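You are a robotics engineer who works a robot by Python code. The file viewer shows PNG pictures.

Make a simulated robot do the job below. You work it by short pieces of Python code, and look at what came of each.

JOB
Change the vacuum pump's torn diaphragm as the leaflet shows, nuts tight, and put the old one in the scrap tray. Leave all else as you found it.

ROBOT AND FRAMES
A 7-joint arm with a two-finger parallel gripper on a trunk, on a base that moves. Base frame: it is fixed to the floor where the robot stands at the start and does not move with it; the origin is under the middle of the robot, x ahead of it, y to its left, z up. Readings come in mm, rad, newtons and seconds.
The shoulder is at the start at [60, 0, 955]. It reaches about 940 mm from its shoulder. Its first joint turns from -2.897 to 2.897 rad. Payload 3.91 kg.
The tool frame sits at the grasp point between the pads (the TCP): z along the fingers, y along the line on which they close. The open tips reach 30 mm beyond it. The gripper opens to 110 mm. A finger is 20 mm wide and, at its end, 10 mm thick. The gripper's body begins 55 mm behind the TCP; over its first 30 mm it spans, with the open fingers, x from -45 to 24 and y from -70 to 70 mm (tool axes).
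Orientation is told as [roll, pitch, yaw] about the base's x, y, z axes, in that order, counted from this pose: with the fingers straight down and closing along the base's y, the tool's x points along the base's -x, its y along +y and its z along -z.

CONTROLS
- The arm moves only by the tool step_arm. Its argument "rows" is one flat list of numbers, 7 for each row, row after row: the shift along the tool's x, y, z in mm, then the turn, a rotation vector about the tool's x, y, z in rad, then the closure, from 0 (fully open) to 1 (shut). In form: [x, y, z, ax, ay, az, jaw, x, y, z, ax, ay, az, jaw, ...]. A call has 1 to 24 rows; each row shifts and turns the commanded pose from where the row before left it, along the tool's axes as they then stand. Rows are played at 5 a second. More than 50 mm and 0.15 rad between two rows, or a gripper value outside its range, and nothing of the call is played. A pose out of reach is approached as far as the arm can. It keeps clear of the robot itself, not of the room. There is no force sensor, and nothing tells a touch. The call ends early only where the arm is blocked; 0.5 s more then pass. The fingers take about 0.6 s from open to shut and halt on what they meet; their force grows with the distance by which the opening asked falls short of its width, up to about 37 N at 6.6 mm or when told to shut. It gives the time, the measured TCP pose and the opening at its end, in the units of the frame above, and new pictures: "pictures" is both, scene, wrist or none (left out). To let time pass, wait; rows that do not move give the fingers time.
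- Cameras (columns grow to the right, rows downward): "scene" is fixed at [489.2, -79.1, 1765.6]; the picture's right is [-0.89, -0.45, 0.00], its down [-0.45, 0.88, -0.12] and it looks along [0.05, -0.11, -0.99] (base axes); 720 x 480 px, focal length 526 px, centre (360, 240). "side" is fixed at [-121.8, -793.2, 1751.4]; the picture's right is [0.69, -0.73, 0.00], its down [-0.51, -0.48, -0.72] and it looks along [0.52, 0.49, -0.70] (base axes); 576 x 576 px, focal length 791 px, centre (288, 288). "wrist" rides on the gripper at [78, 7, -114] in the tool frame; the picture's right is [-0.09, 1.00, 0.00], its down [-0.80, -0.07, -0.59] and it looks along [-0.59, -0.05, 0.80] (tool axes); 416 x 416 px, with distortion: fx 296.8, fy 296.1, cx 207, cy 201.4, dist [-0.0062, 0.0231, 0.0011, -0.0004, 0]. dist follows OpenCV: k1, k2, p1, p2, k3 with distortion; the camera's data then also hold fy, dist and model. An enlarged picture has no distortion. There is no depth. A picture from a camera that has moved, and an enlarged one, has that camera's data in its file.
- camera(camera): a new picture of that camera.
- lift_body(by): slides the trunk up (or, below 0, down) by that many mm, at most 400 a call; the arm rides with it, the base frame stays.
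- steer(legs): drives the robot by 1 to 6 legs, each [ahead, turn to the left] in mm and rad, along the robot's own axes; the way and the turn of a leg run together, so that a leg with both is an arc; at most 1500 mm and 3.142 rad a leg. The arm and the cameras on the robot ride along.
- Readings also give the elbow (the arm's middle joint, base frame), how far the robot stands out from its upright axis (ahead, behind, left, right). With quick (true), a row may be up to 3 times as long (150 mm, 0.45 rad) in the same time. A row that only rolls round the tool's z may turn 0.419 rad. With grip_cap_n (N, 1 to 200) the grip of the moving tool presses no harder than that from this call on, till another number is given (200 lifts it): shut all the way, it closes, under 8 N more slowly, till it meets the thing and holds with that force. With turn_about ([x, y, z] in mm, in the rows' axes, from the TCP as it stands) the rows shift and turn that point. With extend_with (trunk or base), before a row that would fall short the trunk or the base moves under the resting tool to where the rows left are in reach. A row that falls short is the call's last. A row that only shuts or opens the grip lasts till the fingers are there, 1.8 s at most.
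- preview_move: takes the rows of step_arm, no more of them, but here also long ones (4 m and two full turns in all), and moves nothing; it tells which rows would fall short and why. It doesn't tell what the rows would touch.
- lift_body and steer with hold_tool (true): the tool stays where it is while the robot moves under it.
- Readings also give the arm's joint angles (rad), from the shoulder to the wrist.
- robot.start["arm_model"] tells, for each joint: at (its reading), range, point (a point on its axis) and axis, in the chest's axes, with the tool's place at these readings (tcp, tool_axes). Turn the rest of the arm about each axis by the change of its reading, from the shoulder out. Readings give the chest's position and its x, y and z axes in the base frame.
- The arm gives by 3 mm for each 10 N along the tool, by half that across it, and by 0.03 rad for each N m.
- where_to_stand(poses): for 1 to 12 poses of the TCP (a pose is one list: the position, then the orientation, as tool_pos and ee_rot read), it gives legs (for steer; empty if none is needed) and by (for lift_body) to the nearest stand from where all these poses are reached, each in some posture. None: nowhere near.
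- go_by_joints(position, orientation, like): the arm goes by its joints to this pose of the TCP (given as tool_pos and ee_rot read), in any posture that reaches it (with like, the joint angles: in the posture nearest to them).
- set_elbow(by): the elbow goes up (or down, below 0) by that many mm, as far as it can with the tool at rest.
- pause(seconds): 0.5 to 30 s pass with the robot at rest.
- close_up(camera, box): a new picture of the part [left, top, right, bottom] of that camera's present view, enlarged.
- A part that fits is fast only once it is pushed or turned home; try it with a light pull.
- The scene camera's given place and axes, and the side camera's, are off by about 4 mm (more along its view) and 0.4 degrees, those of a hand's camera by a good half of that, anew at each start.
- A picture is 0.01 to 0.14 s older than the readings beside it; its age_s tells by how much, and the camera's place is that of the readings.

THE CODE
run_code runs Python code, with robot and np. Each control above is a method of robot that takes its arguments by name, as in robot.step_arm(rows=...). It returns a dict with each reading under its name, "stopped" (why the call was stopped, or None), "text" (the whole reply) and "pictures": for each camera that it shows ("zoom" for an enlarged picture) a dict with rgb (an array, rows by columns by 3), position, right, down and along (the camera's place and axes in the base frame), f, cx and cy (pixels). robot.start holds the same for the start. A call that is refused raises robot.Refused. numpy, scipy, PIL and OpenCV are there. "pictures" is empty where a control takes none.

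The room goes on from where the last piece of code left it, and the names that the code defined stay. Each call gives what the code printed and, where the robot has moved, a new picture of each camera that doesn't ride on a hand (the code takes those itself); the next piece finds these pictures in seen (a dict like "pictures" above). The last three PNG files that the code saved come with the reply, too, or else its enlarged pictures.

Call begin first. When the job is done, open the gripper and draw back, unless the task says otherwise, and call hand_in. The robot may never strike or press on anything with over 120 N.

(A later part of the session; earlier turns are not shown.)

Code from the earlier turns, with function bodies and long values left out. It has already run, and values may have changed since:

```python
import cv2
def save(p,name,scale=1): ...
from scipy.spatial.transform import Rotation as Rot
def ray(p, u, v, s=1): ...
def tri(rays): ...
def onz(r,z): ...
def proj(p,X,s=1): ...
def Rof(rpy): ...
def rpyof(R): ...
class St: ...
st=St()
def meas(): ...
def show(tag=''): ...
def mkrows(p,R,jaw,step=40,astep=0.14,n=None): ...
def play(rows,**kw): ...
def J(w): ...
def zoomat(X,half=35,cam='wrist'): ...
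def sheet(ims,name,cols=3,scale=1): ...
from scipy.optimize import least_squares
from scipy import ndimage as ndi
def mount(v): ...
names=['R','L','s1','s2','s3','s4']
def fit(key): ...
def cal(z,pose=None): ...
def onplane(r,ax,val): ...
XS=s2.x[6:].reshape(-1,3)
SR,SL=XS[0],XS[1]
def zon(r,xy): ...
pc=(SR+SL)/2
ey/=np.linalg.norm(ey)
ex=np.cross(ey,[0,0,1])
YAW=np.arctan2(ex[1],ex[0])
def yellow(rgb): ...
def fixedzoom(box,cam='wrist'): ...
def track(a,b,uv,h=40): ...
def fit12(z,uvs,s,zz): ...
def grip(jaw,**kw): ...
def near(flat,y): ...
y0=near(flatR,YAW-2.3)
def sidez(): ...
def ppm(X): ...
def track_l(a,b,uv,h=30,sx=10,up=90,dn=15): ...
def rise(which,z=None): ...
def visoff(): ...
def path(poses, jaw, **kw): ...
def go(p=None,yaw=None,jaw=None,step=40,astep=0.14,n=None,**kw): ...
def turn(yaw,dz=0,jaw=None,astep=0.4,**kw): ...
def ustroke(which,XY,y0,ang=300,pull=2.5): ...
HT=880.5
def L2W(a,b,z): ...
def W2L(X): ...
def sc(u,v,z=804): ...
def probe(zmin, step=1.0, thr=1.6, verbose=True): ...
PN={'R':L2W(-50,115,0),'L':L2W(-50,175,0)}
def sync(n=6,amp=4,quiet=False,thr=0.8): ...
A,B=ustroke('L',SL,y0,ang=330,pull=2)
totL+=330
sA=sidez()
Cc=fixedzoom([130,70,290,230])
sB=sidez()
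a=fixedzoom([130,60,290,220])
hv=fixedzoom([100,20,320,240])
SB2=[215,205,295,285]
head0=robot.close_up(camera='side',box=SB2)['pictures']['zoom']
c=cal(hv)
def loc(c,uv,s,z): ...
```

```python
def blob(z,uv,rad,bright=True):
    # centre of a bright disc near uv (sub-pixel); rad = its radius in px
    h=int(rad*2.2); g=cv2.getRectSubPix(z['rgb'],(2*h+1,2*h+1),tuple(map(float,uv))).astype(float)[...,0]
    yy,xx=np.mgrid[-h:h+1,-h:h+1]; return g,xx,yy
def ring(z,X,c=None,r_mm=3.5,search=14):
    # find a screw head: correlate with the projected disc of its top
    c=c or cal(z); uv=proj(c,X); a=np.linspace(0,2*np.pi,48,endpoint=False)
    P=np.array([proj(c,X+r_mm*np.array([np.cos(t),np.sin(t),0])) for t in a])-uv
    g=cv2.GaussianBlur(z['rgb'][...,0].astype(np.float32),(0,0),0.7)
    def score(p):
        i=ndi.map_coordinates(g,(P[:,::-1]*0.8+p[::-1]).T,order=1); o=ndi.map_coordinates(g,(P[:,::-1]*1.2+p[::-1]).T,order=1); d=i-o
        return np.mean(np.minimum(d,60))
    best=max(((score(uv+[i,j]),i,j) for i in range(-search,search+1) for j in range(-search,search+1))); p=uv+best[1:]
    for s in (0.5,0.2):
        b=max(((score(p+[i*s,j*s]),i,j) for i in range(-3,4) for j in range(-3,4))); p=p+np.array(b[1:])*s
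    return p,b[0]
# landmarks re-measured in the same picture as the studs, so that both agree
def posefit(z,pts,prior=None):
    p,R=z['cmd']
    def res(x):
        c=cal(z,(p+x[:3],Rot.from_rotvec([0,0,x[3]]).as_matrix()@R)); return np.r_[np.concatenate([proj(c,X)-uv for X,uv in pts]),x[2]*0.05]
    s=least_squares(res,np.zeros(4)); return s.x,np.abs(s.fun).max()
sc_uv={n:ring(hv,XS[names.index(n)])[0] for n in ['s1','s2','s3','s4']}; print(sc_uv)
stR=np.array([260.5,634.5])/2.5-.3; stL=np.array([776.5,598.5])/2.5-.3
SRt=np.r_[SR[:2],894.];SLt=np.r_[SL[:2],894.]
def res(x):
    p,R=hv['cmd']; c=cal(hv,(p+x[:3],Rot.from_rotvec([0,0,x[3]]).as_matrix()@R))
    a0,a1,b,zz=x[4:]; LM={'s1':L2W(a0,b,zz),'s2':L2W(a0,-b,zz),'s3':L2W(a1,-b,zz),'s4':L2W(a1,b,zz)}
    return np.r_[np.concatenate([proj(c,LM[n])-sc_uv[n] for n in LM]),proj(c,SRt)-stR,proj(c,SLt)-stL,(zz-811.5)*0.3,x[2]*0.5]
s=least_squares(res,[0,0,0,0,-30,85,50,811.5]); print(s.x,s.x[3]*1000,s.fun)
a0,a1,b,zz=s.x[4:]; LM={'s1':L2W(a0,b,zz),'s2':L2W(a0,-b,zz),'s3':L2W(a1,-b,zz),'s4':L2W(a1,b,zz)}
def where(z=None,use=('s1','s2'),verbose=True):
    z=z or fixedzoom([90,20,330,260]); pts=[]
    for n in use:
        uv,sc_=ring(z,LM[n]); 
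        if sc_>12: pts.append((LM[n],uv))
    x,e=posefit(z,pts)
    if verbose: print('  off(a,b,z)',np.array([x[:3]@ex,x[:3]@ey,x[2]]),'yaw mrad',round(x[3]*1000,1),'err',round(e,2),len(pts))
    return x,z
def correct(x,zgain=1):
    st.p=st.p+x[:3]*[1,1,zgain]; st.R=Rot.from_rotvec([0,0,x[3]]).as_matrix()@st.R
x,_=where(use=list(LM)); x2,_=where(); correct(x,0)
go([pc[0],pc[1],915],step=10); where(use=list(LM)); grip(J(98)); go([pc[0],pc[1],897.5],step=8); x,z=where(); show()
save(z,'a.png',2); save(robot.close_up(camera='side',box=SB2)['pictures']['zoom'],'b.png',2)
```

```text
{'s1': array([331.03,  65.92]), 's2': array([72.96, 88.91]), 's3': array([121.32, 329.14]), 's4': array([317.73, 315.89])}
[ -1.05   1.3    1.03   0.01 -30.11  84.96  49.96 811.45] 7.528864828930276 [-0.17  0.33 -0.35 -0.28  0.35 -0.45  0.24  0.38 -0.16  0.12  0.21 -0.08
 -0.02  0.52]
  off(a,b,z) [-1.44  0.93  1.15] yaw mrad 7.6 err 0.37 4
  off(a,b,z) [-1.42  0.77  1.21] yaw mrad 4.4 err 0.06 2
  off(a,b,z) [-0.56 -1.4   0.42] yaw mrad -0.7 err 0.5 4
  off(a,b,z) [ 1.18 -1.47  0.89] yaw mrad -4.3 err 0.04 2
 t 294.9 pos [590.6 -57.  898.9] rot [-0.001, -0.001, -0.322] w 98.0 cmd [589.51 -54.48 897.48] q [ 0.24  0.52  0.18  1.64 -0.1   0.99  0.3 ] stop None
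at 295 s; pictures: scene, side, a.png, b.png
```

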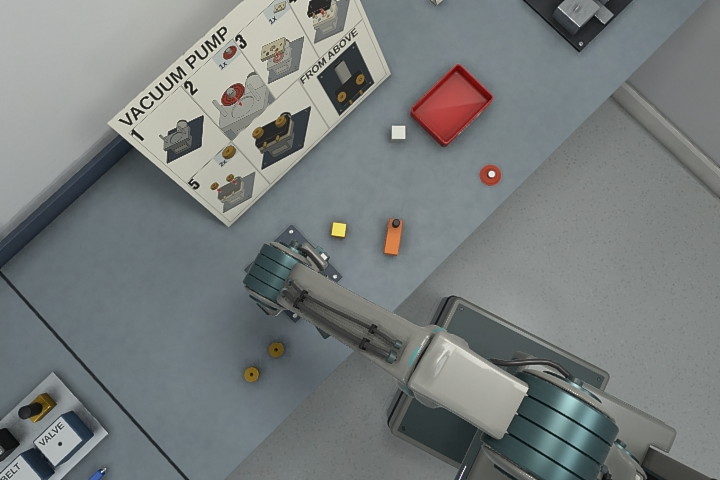

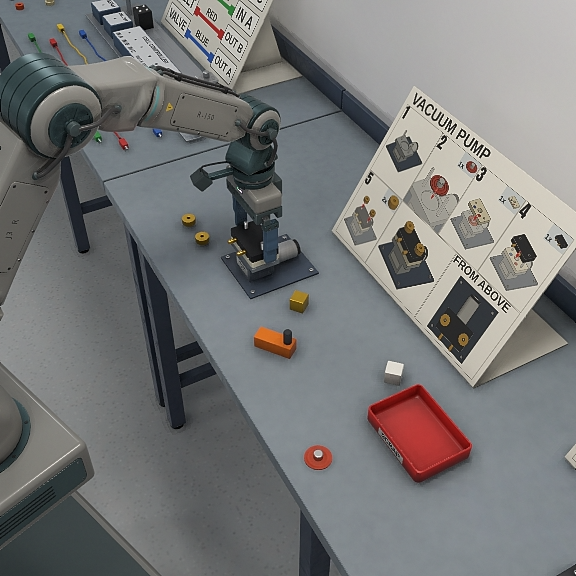

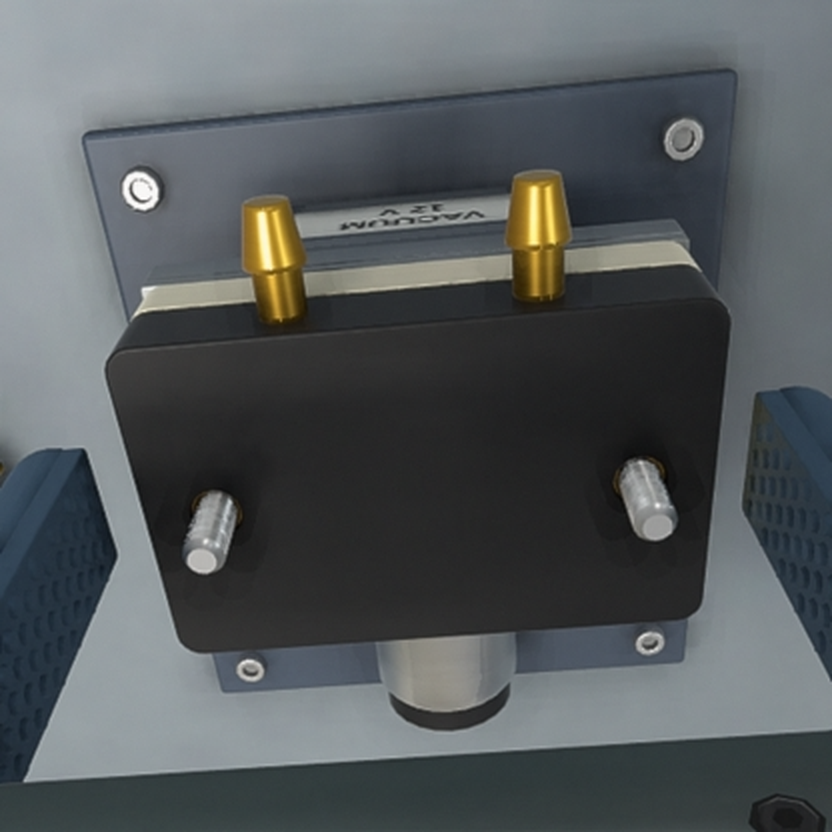

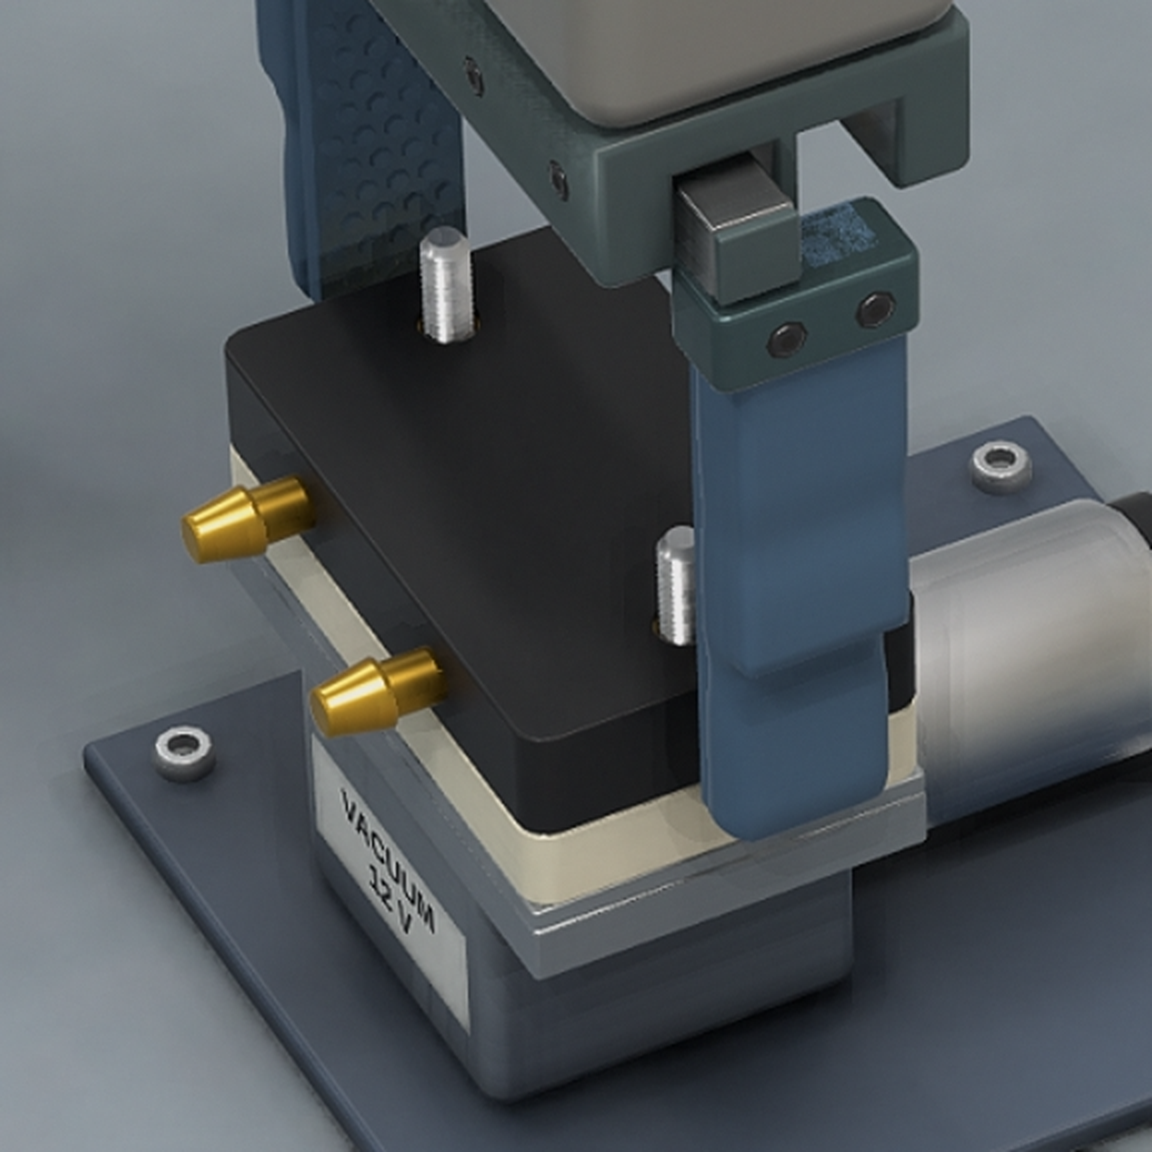

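```python
def servo(target,tol=0.4,use=('s1','s2'),n=5,gain=0.8,zt=0.7,ytol=0.005):
    target=np.array(target,float)
    for i in range(n):
        x,z=where(use=use); e=st.p+x[:3]-target; ey_=x[3]
        if np.hypot(*e[:2])<tol and abs(e[2])<zt and abs(ey_)<ytol: break
        st.p=st.p+gain*e; st.R=Rot.from_rotvec([0,0,gain*ey_]).as_matrix()@st.R; go(target,n=1); st.r=robot.pause(seconds=0.5)
    return x,z
x,z=servo([pc[0],pc[1],897.5],use=list(LM))
grip(1); show(); x,headG=where(use=list(LM))
save(headG,'a.png',2); save(robot.close_up(camera='side',box=SB2)['pictures']['zoom'],'b.png',2)
```

```text
off(a,b,z) [ 1.29 -1.32  0.73] yaw mrad -0.3 err 0.54 4
  off(a,b,z) [ 0.58 -0.32 -0.36] yaw mrad -1.1 err 0.62 4
  off(a,b,z) [0.02 0.41 0.34] yaw mrad -1.3 err 0.57 4
  off(a,b,z) [-0.12  0.44 -0.62] yaw mrad -0.6 err 0.44 4
  off(a,b,z) [ 0.02 -0.92  0.34] yaw mrad -0.3 err 0.52 4
 t 301.1 pos [589.8 -56.3 898. ] rot [-0.001, -0.001, -0.322] w 83.1 cmd [589.58 -54.49 897.53] q [ 0.23  0.53  0.18  1.64 -0.1   0.99  0.3 ] stop None
  off(a,b,z) [ 0.7  -0.11  0.1 ] yaw mrad -0.4 err 0.55 4
at 301 s; pictures: scene, side, a.png, b.png
```

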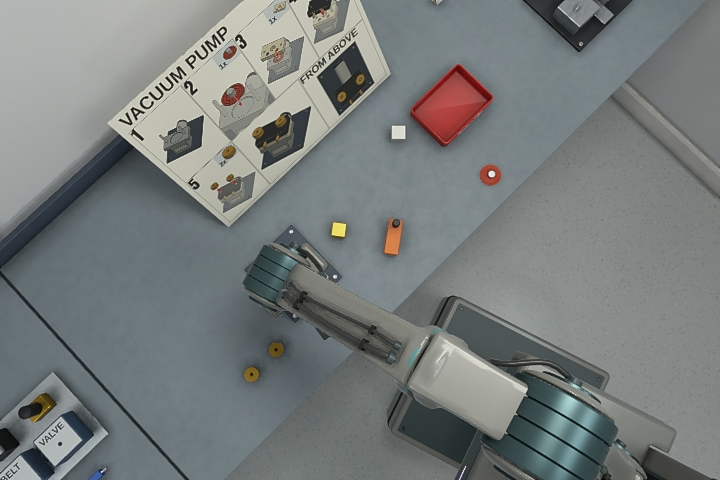

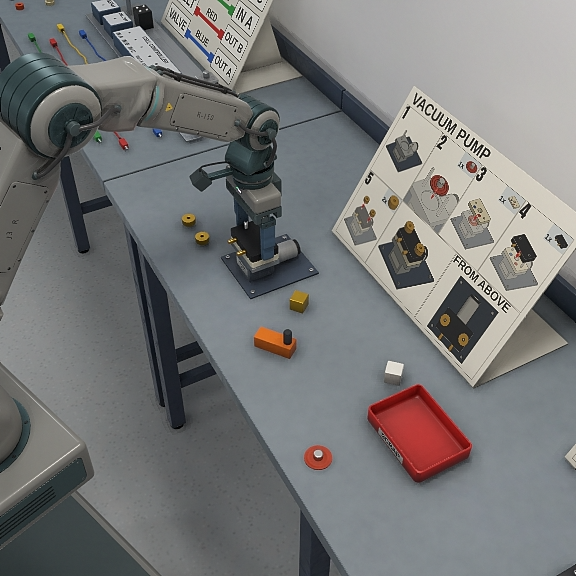

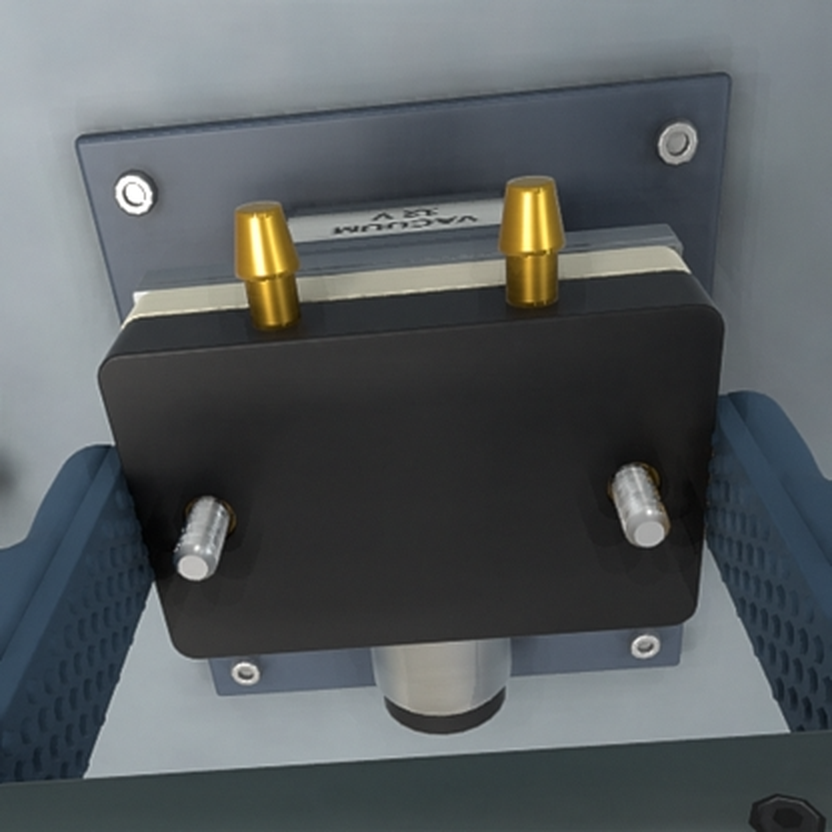

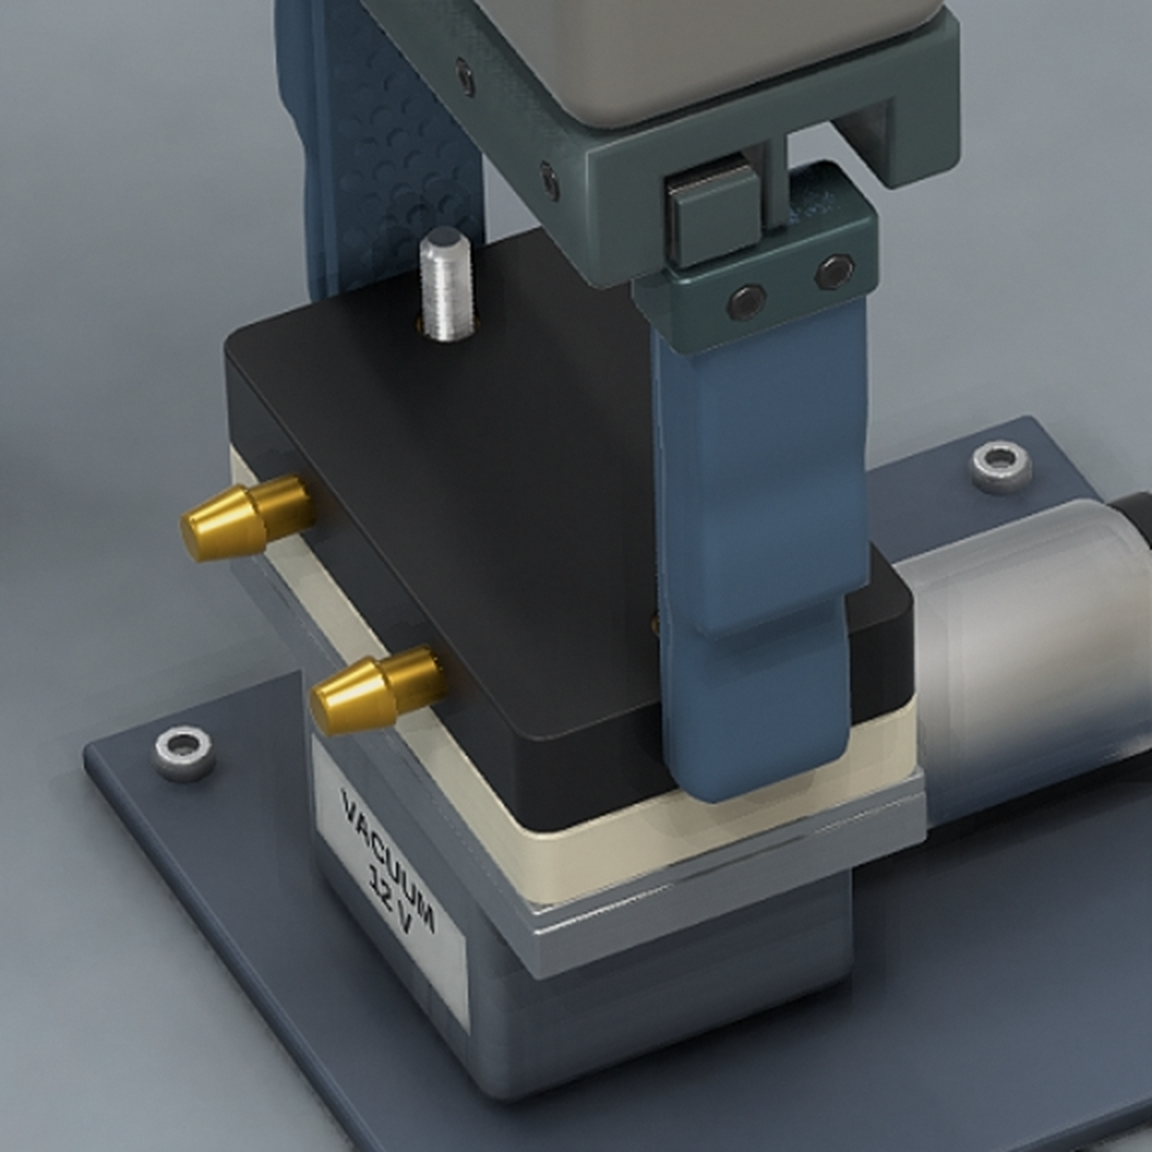

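```python
headrefs={}
ss=[]
for z in [902,912,922,928,935]:
    go([pc[0],pc[1],z],step=3); x,Z=where(); headrefs[z]=(x,Z); ss.append(robot.close_up(camera='side',box=SB2)['pictures']['zoom']); print(z,st.r['tool_pos'],st.r['width'])
    if z==902 and x[2]<-2.5: break
sheet(ss,'b.png',3,0.8); save(Z,'a.png',2)
```

```text
off(a,b,z) [ 0.93 -0.08  0.37] yaw mrad -2.4 err 0.02 2
902 [590.1, -54.8, 902.2] 83.1
  off(a,b,z) [-0.01 -0.28 -0.06] yaw mrad -3.6 err 0.0 2
912 [589.3, -55.0, 913.1] 83.1
  off(a,b,z) [ 0.03 -0.12 -0.26] yaw mrad -3.3 err 0.01 2
922 [589.8, -54.2, 922.4] 83.1
  off(a,b,z) [ 0.36  0.01 -0.11] yaw mrad -5.5 err 0.01 2
928 [590.1, -55.0, 928.3] 83.1
  off(a,b,z) [-0.78  1.24 -0.52] yaw mrad -3.8 err 0.03 2
935 [589.9, -54.0, 935.2] 83.1
at 306 s; pictures: scene, side, b.png, a.png
```

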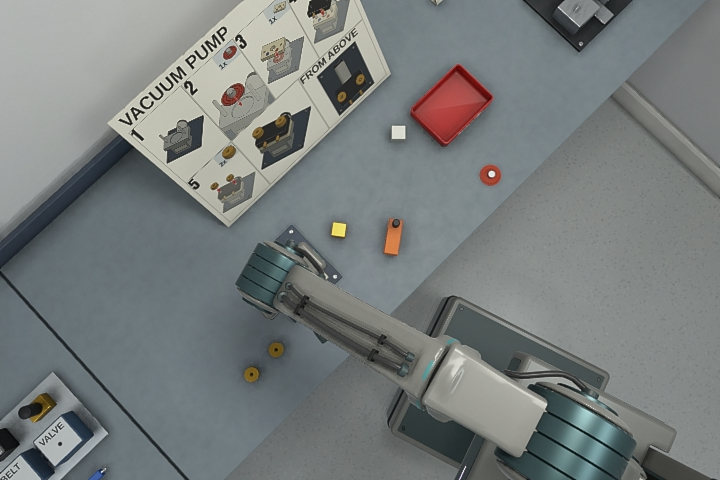

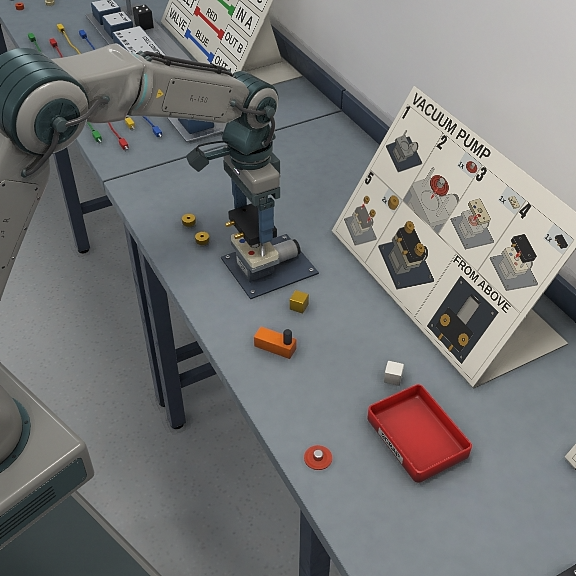

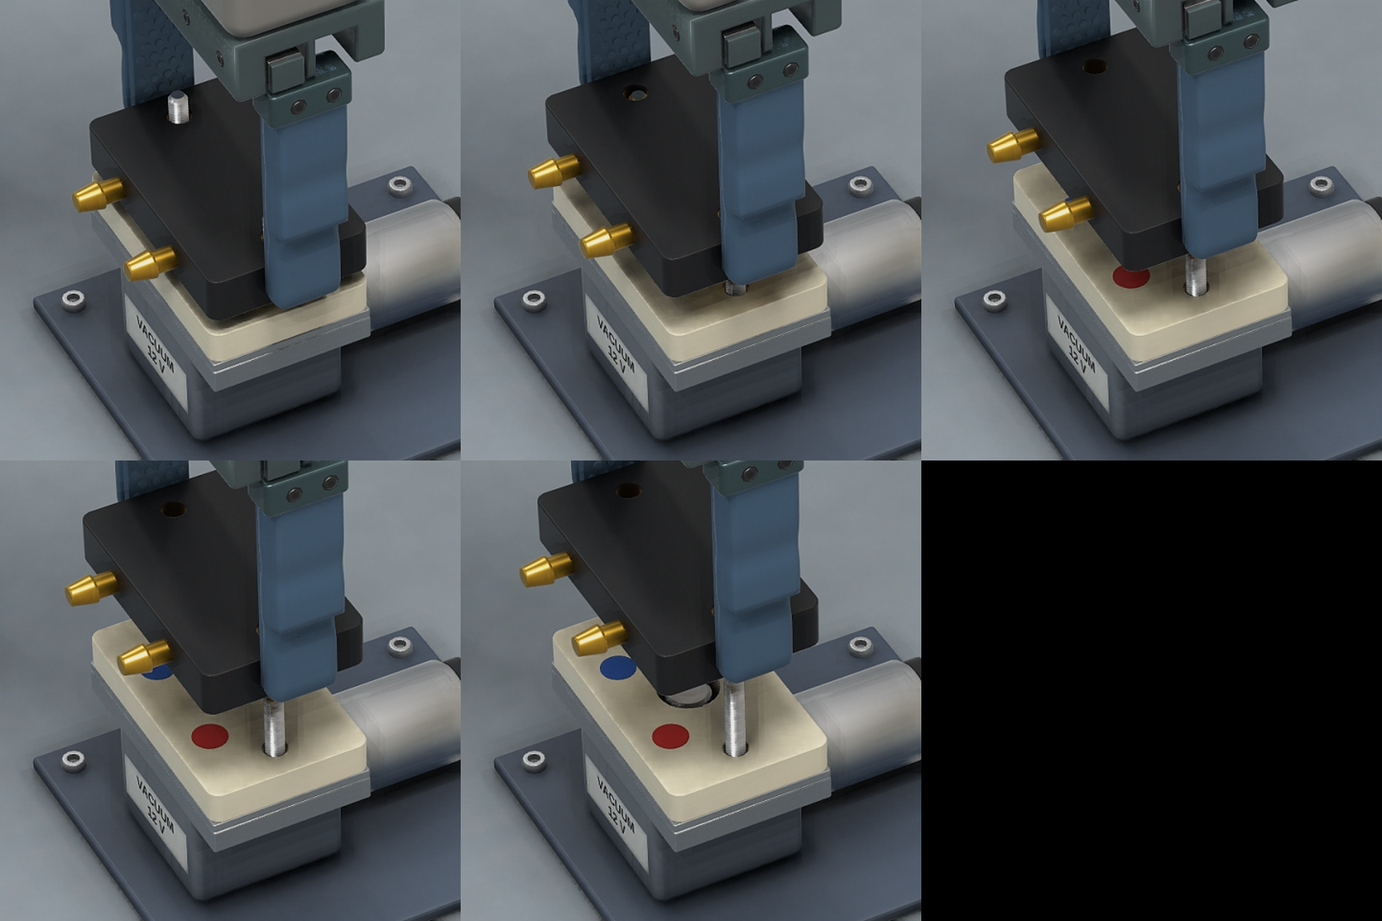

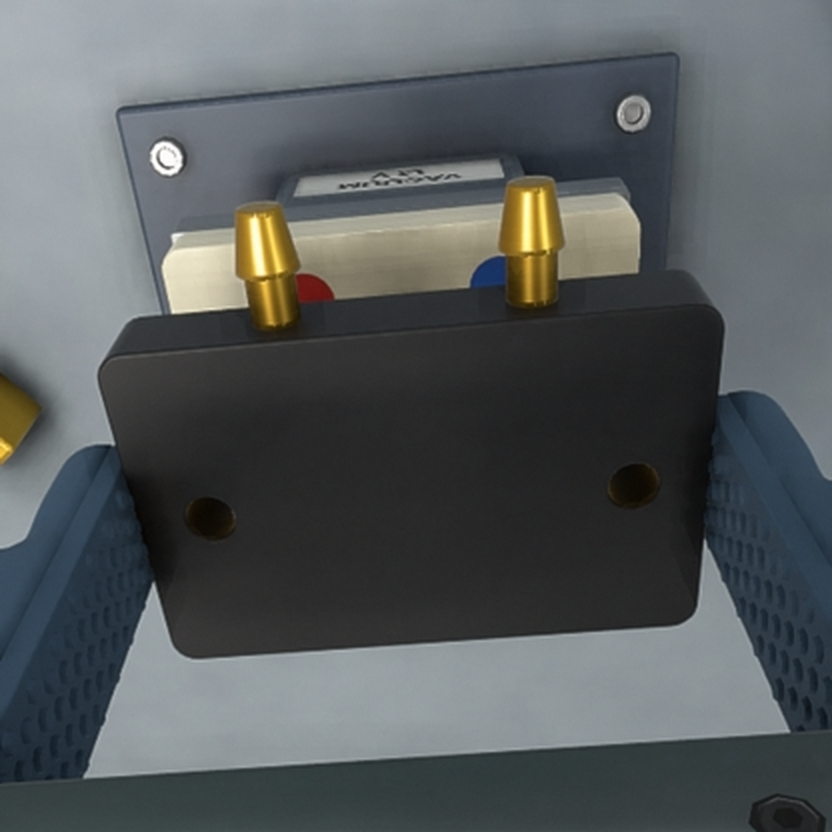

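```python
PH=L2W(40,160,0); PP=L2W(40,285,0)
go([pc[0],pc[1],955],step=15); go([*PH[:2],955],step=30); go([*PH[:2],848],step=30); go([*PH[:2],839],step=5); h=probe(829)
a=fixedzoom([90,20,330,260]); save(a,'a.png',2)
```

```text
probe [(838.0, 837.4), (837.0, 837.2), (836.0, 835.4), (835.0, 835.2), (834.0, 835.0), (833.0, 835.0), (832.0, 835.0)]
at 313 s; pictures: scene, side, a.png
```

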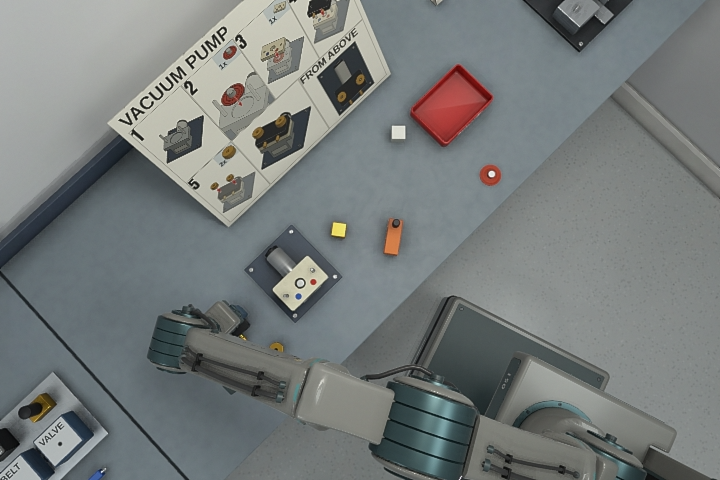

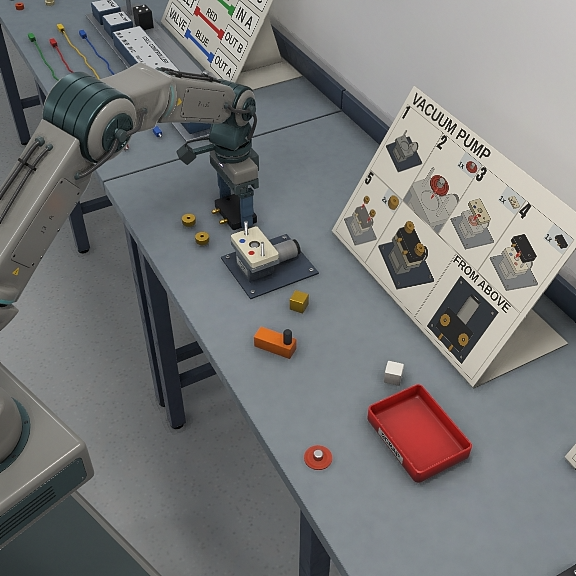

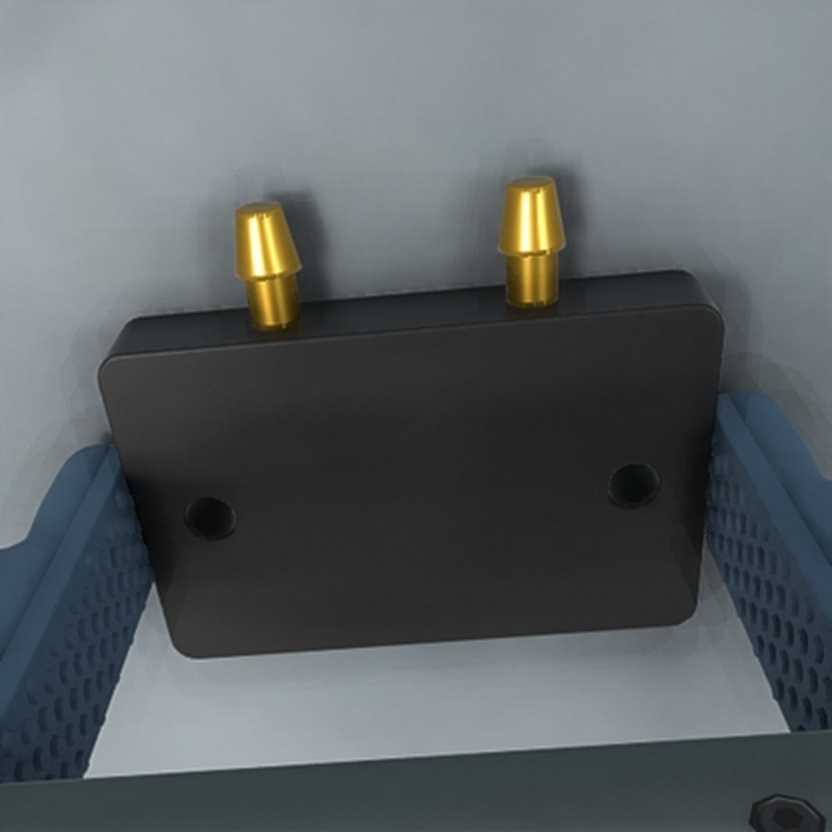

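```python
go([*PH[:2],834.2],n=1); grip(J(98)); headT=fixedzoom([90,20,330,260]); go([*PH[:2],860],step=10); go([*PH[:2],950]); go([pc[0],pc[1],950]); 
go([pc[0],pc[1],915],step=20); x,pl0=where(use=list(LM)); 
plate0=robot.close_up(camera='side',box=SB2)['pictures']['zoom']
go([pc[0],pc[1],900],step=10); go([pc[0],pc[1],886],step=5)
x,z=servo([pc[0],pc[1],886],tol=0.6,gain=0.5,n=4)
sheet([pl0,z],'a.png',2,1.6); save(robot.close_up(camera='side',box=SB2)['pictures']['zoom'],'b.png',2)
```

```text
off(a,b,z) [-1.6   0.15 -0.21] yaw mrad 0.3 err 0.65 4
  off(a,b,z) [0.01 0.35 0.92] yaw mrad -2.3 err 0.05 2
  off(a,b,z) [-0.64 -0.24  0.7 ] yaw mrad -1.6 err 0.04 2
  off(a,b,z) [-0.53 -0.23 -0.68] yaw mrad -3.7 err 0.03 2
  off(a,b,z) [ 0.19  0.64 -0.6 ] yaw mrad -4.0 err 0.03 2
at 324 s; pictures: scene, side, a.png, b.png
```

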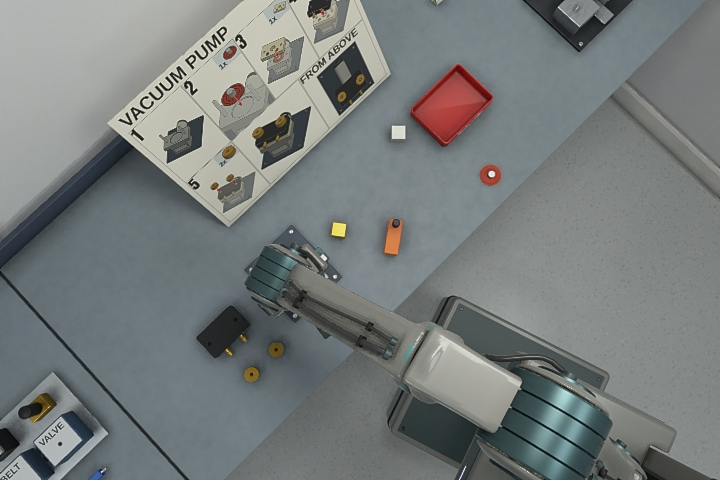

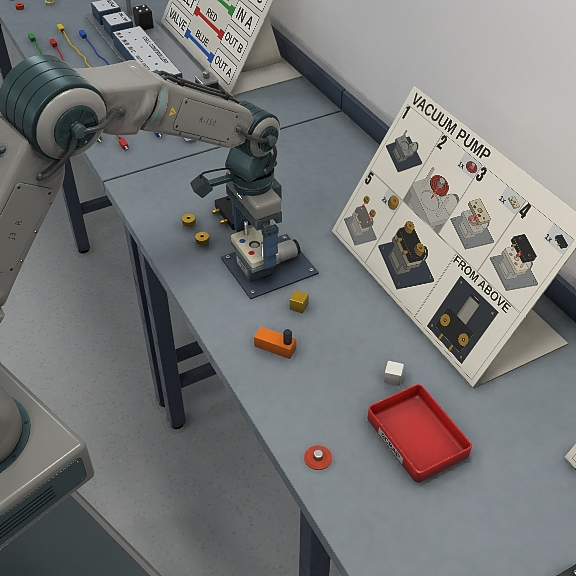

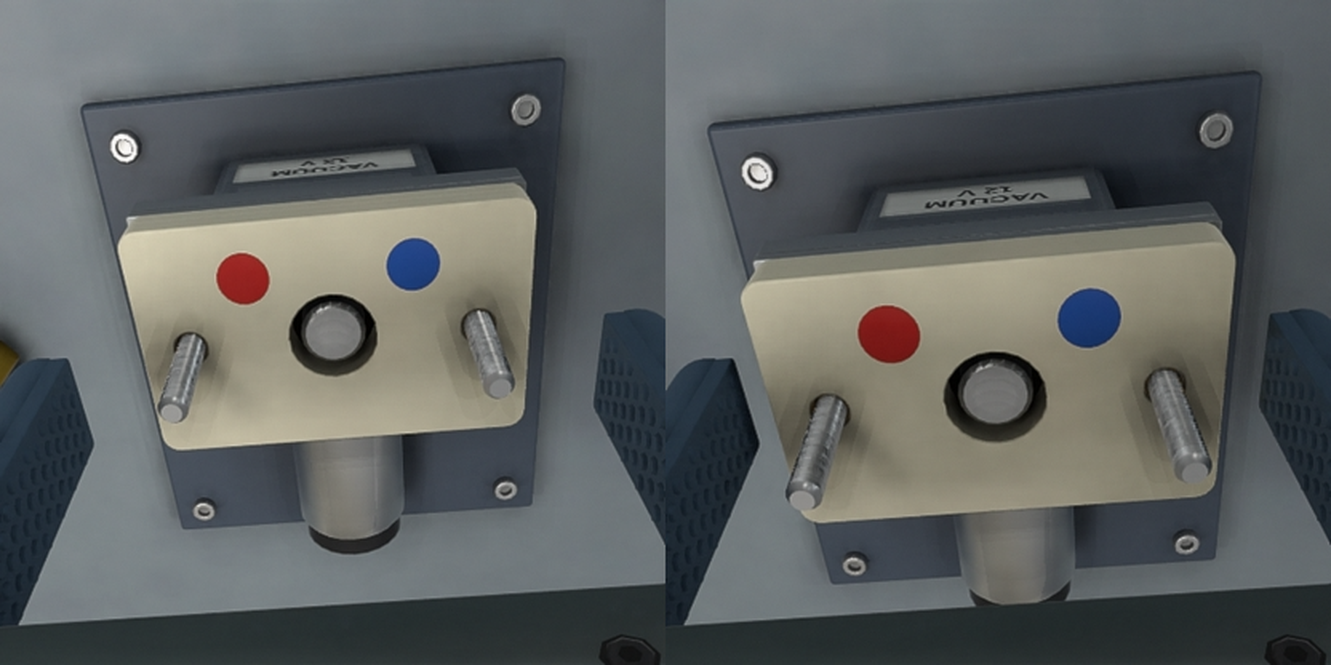

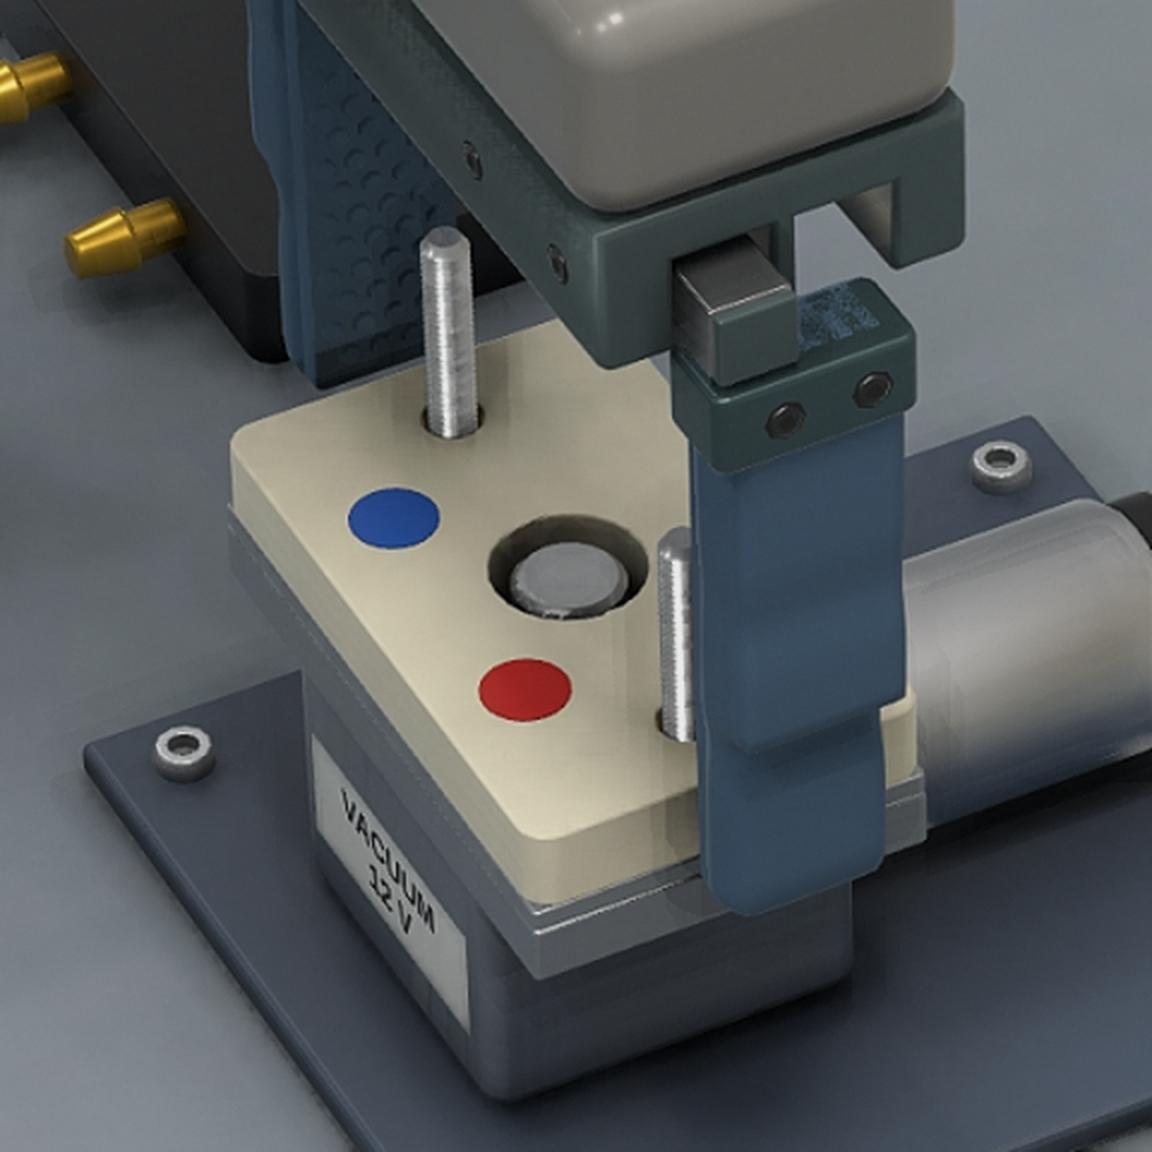

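```python
grip(1); show(); x,plateG=where(); 
platerefs={}; ss=[robot.close_up(camera='side',box=SB2)['pictures']['zoom']]
for z in [890,900,915,928,935]:
    go([pc[0],pc[1],z],step=3); x,Z=where(); platerefs[z]=(x,Z); ss.append(robot.close_up(camera='side',box=SB2)['pictures']['zoom']); print(z,st.r['tool_pos'],st.r['width'])
    if x[2]<-2.5: break
sheet(ss,'b.png',3,0.8); sheet([plateG,Z],'a.png',2,1.6)
```

```text
t 325.7 pos [590.9 -54.2 885.6] rot [-0.001, 0.001, -0.31] w 83.0 cmd [589.5  -54.46 886.01] q [ 0.24  0.54  0.19  1.65 -0.12  0.96  0.3 ] stop None
  off(a,b,z) [ 1.04 -0.1  -0.13] yaw mrad 4.6 err 0.01 2
  off(a,b,z) [ 0.43 -0.49 -0.46] yaw mrad 5.1 err 0.02 2
890 [590.7, -56.1, 888.6] 83.0
  off(a,b,z) [ 0.42 -0.69  0.25] yaw mrad 4.7 err 0.01 2
900 [589.7, -54.6, 900.4] 83.0
  off(a,b,z) [ 0.32  0.14 -0.72] yaw mrad 2.2 err 0.04 2
915 [591.0, -53.9, 915.1] 83.0
  off(a,b,z) [ 0.24 -0.05 -0.2 ] yaw mrad 6.7 err 0.01 2
928 [590.8, -55.5, 928.3] 83.0
  off(a,b,z) [ 0.4   0.05 -0.08] yaw mrad 8.0 err 0.0 2
935 [590.5, -55.7, 935.5] 83.0
at 331 s; pictures: scene, side, b.png, a.png
```

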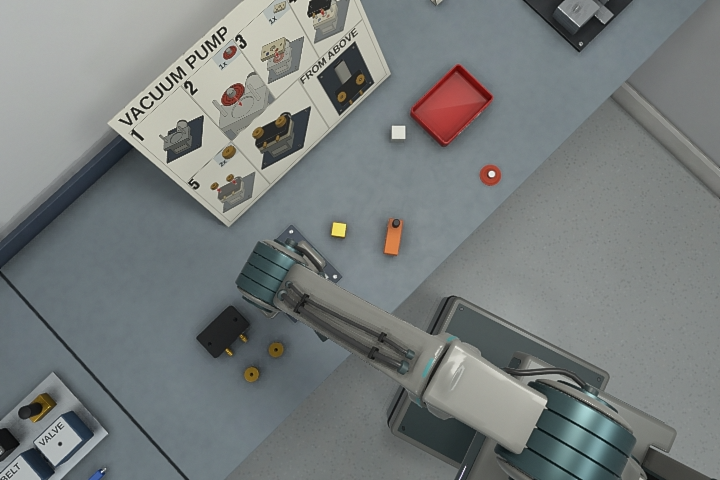

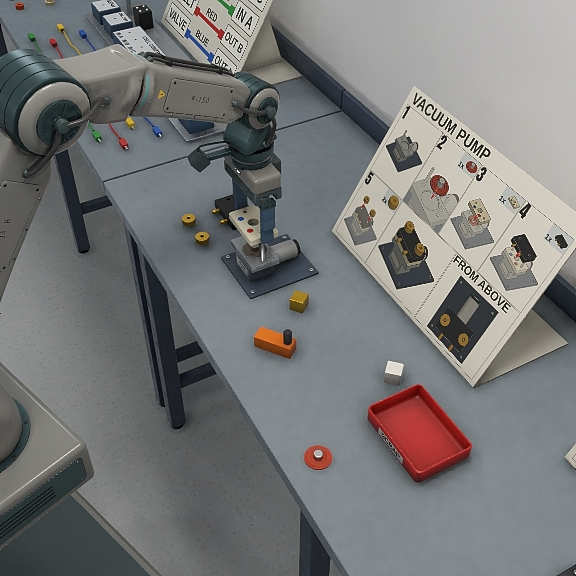

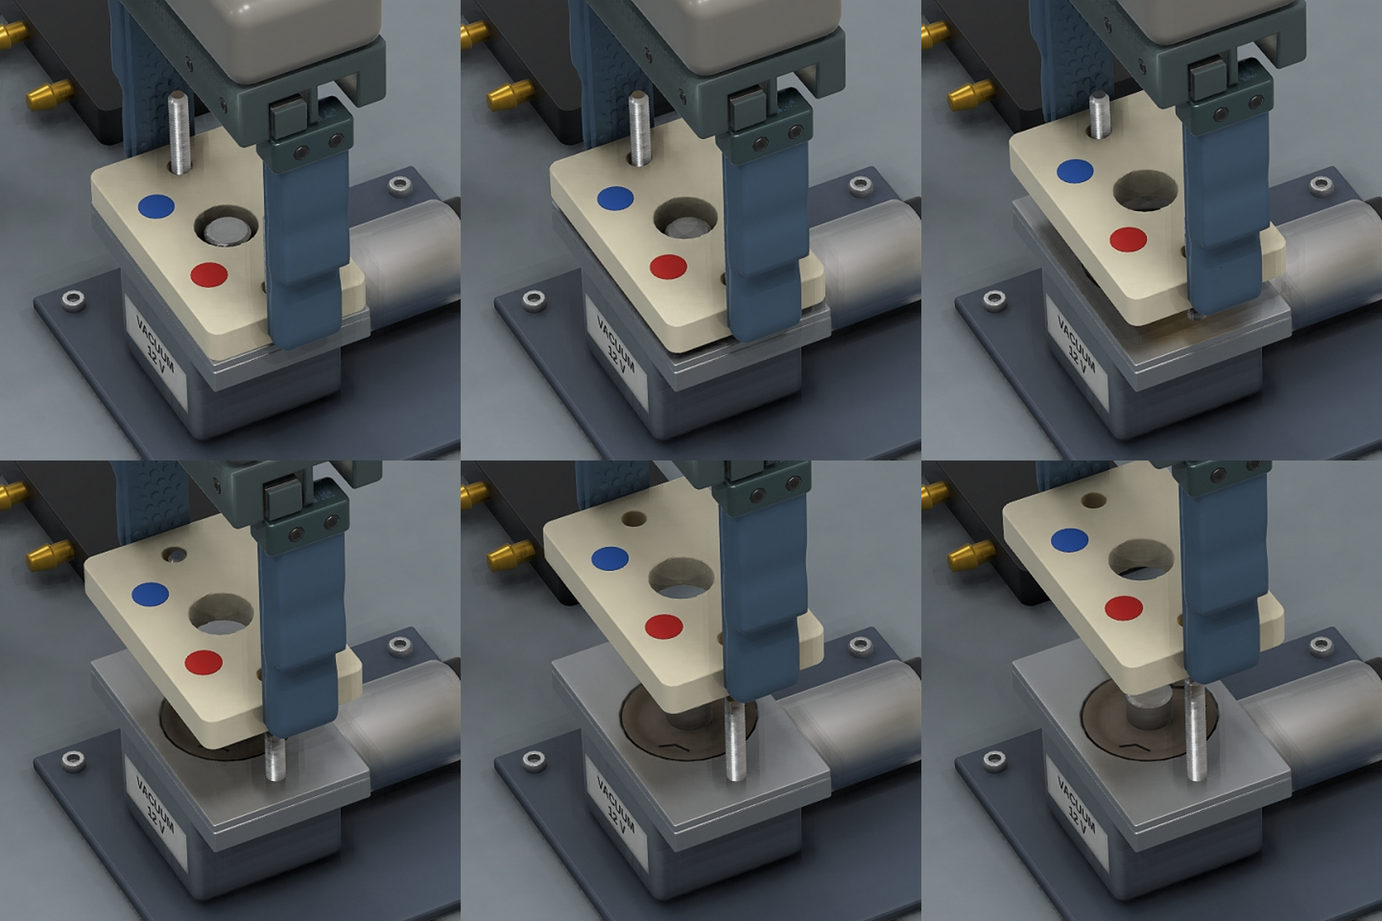

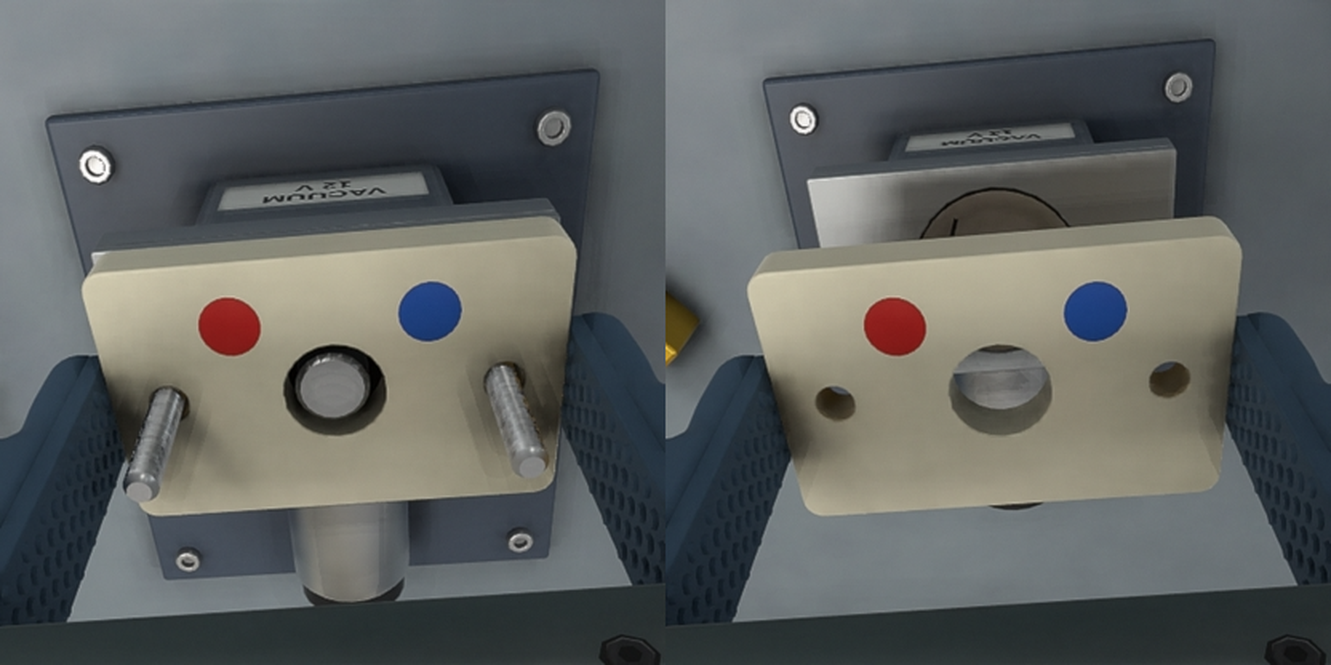

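```python
go([pc[0],pc[1],955],step=15); go([*PP[:2],955],step=30); go([*PP[:2],848],step=30); go([*PP[:2],839],step=5); h=probe(829)
zP=h[-1][1]
go([*PP[:2],min(zP-0.6,834.5)],n=1); grip(J(98)); plateT=fixedzoom([90,20,330,260]); go([*PP[:2],860],step=10); go([*PP[:2],950]); go([pc[0],pc[1],950]); grip(0)
go([pc[0],pc[1],925],step=20); x,d0=where(use=list(LM)); d0['x']=x
d1=fixedzoom([150,90,270,210]); d1['x']=x
old0=robot.close_up(camera='side',box=SB2)['pictures']['zoom']
save(d1,'a.png',2); save(old0,'b.png',2); save(plateT,'c.png')
```

```text
probe [(838.0, 837.6), (837.0, 836.8), (836.0, 835.2), (835.0, 834.2), (834.0, 834.2), (833.0, 832.2), (832.0, 832.2), (831.0, 832.6), (830.0, 832.6)]
  off(a,b,z) [-0.2   0.47  0.43] yaw mrad 8.4 err 0.43 4
at 349 s; pictures: scene, side, a.png, b.png, c.png
```

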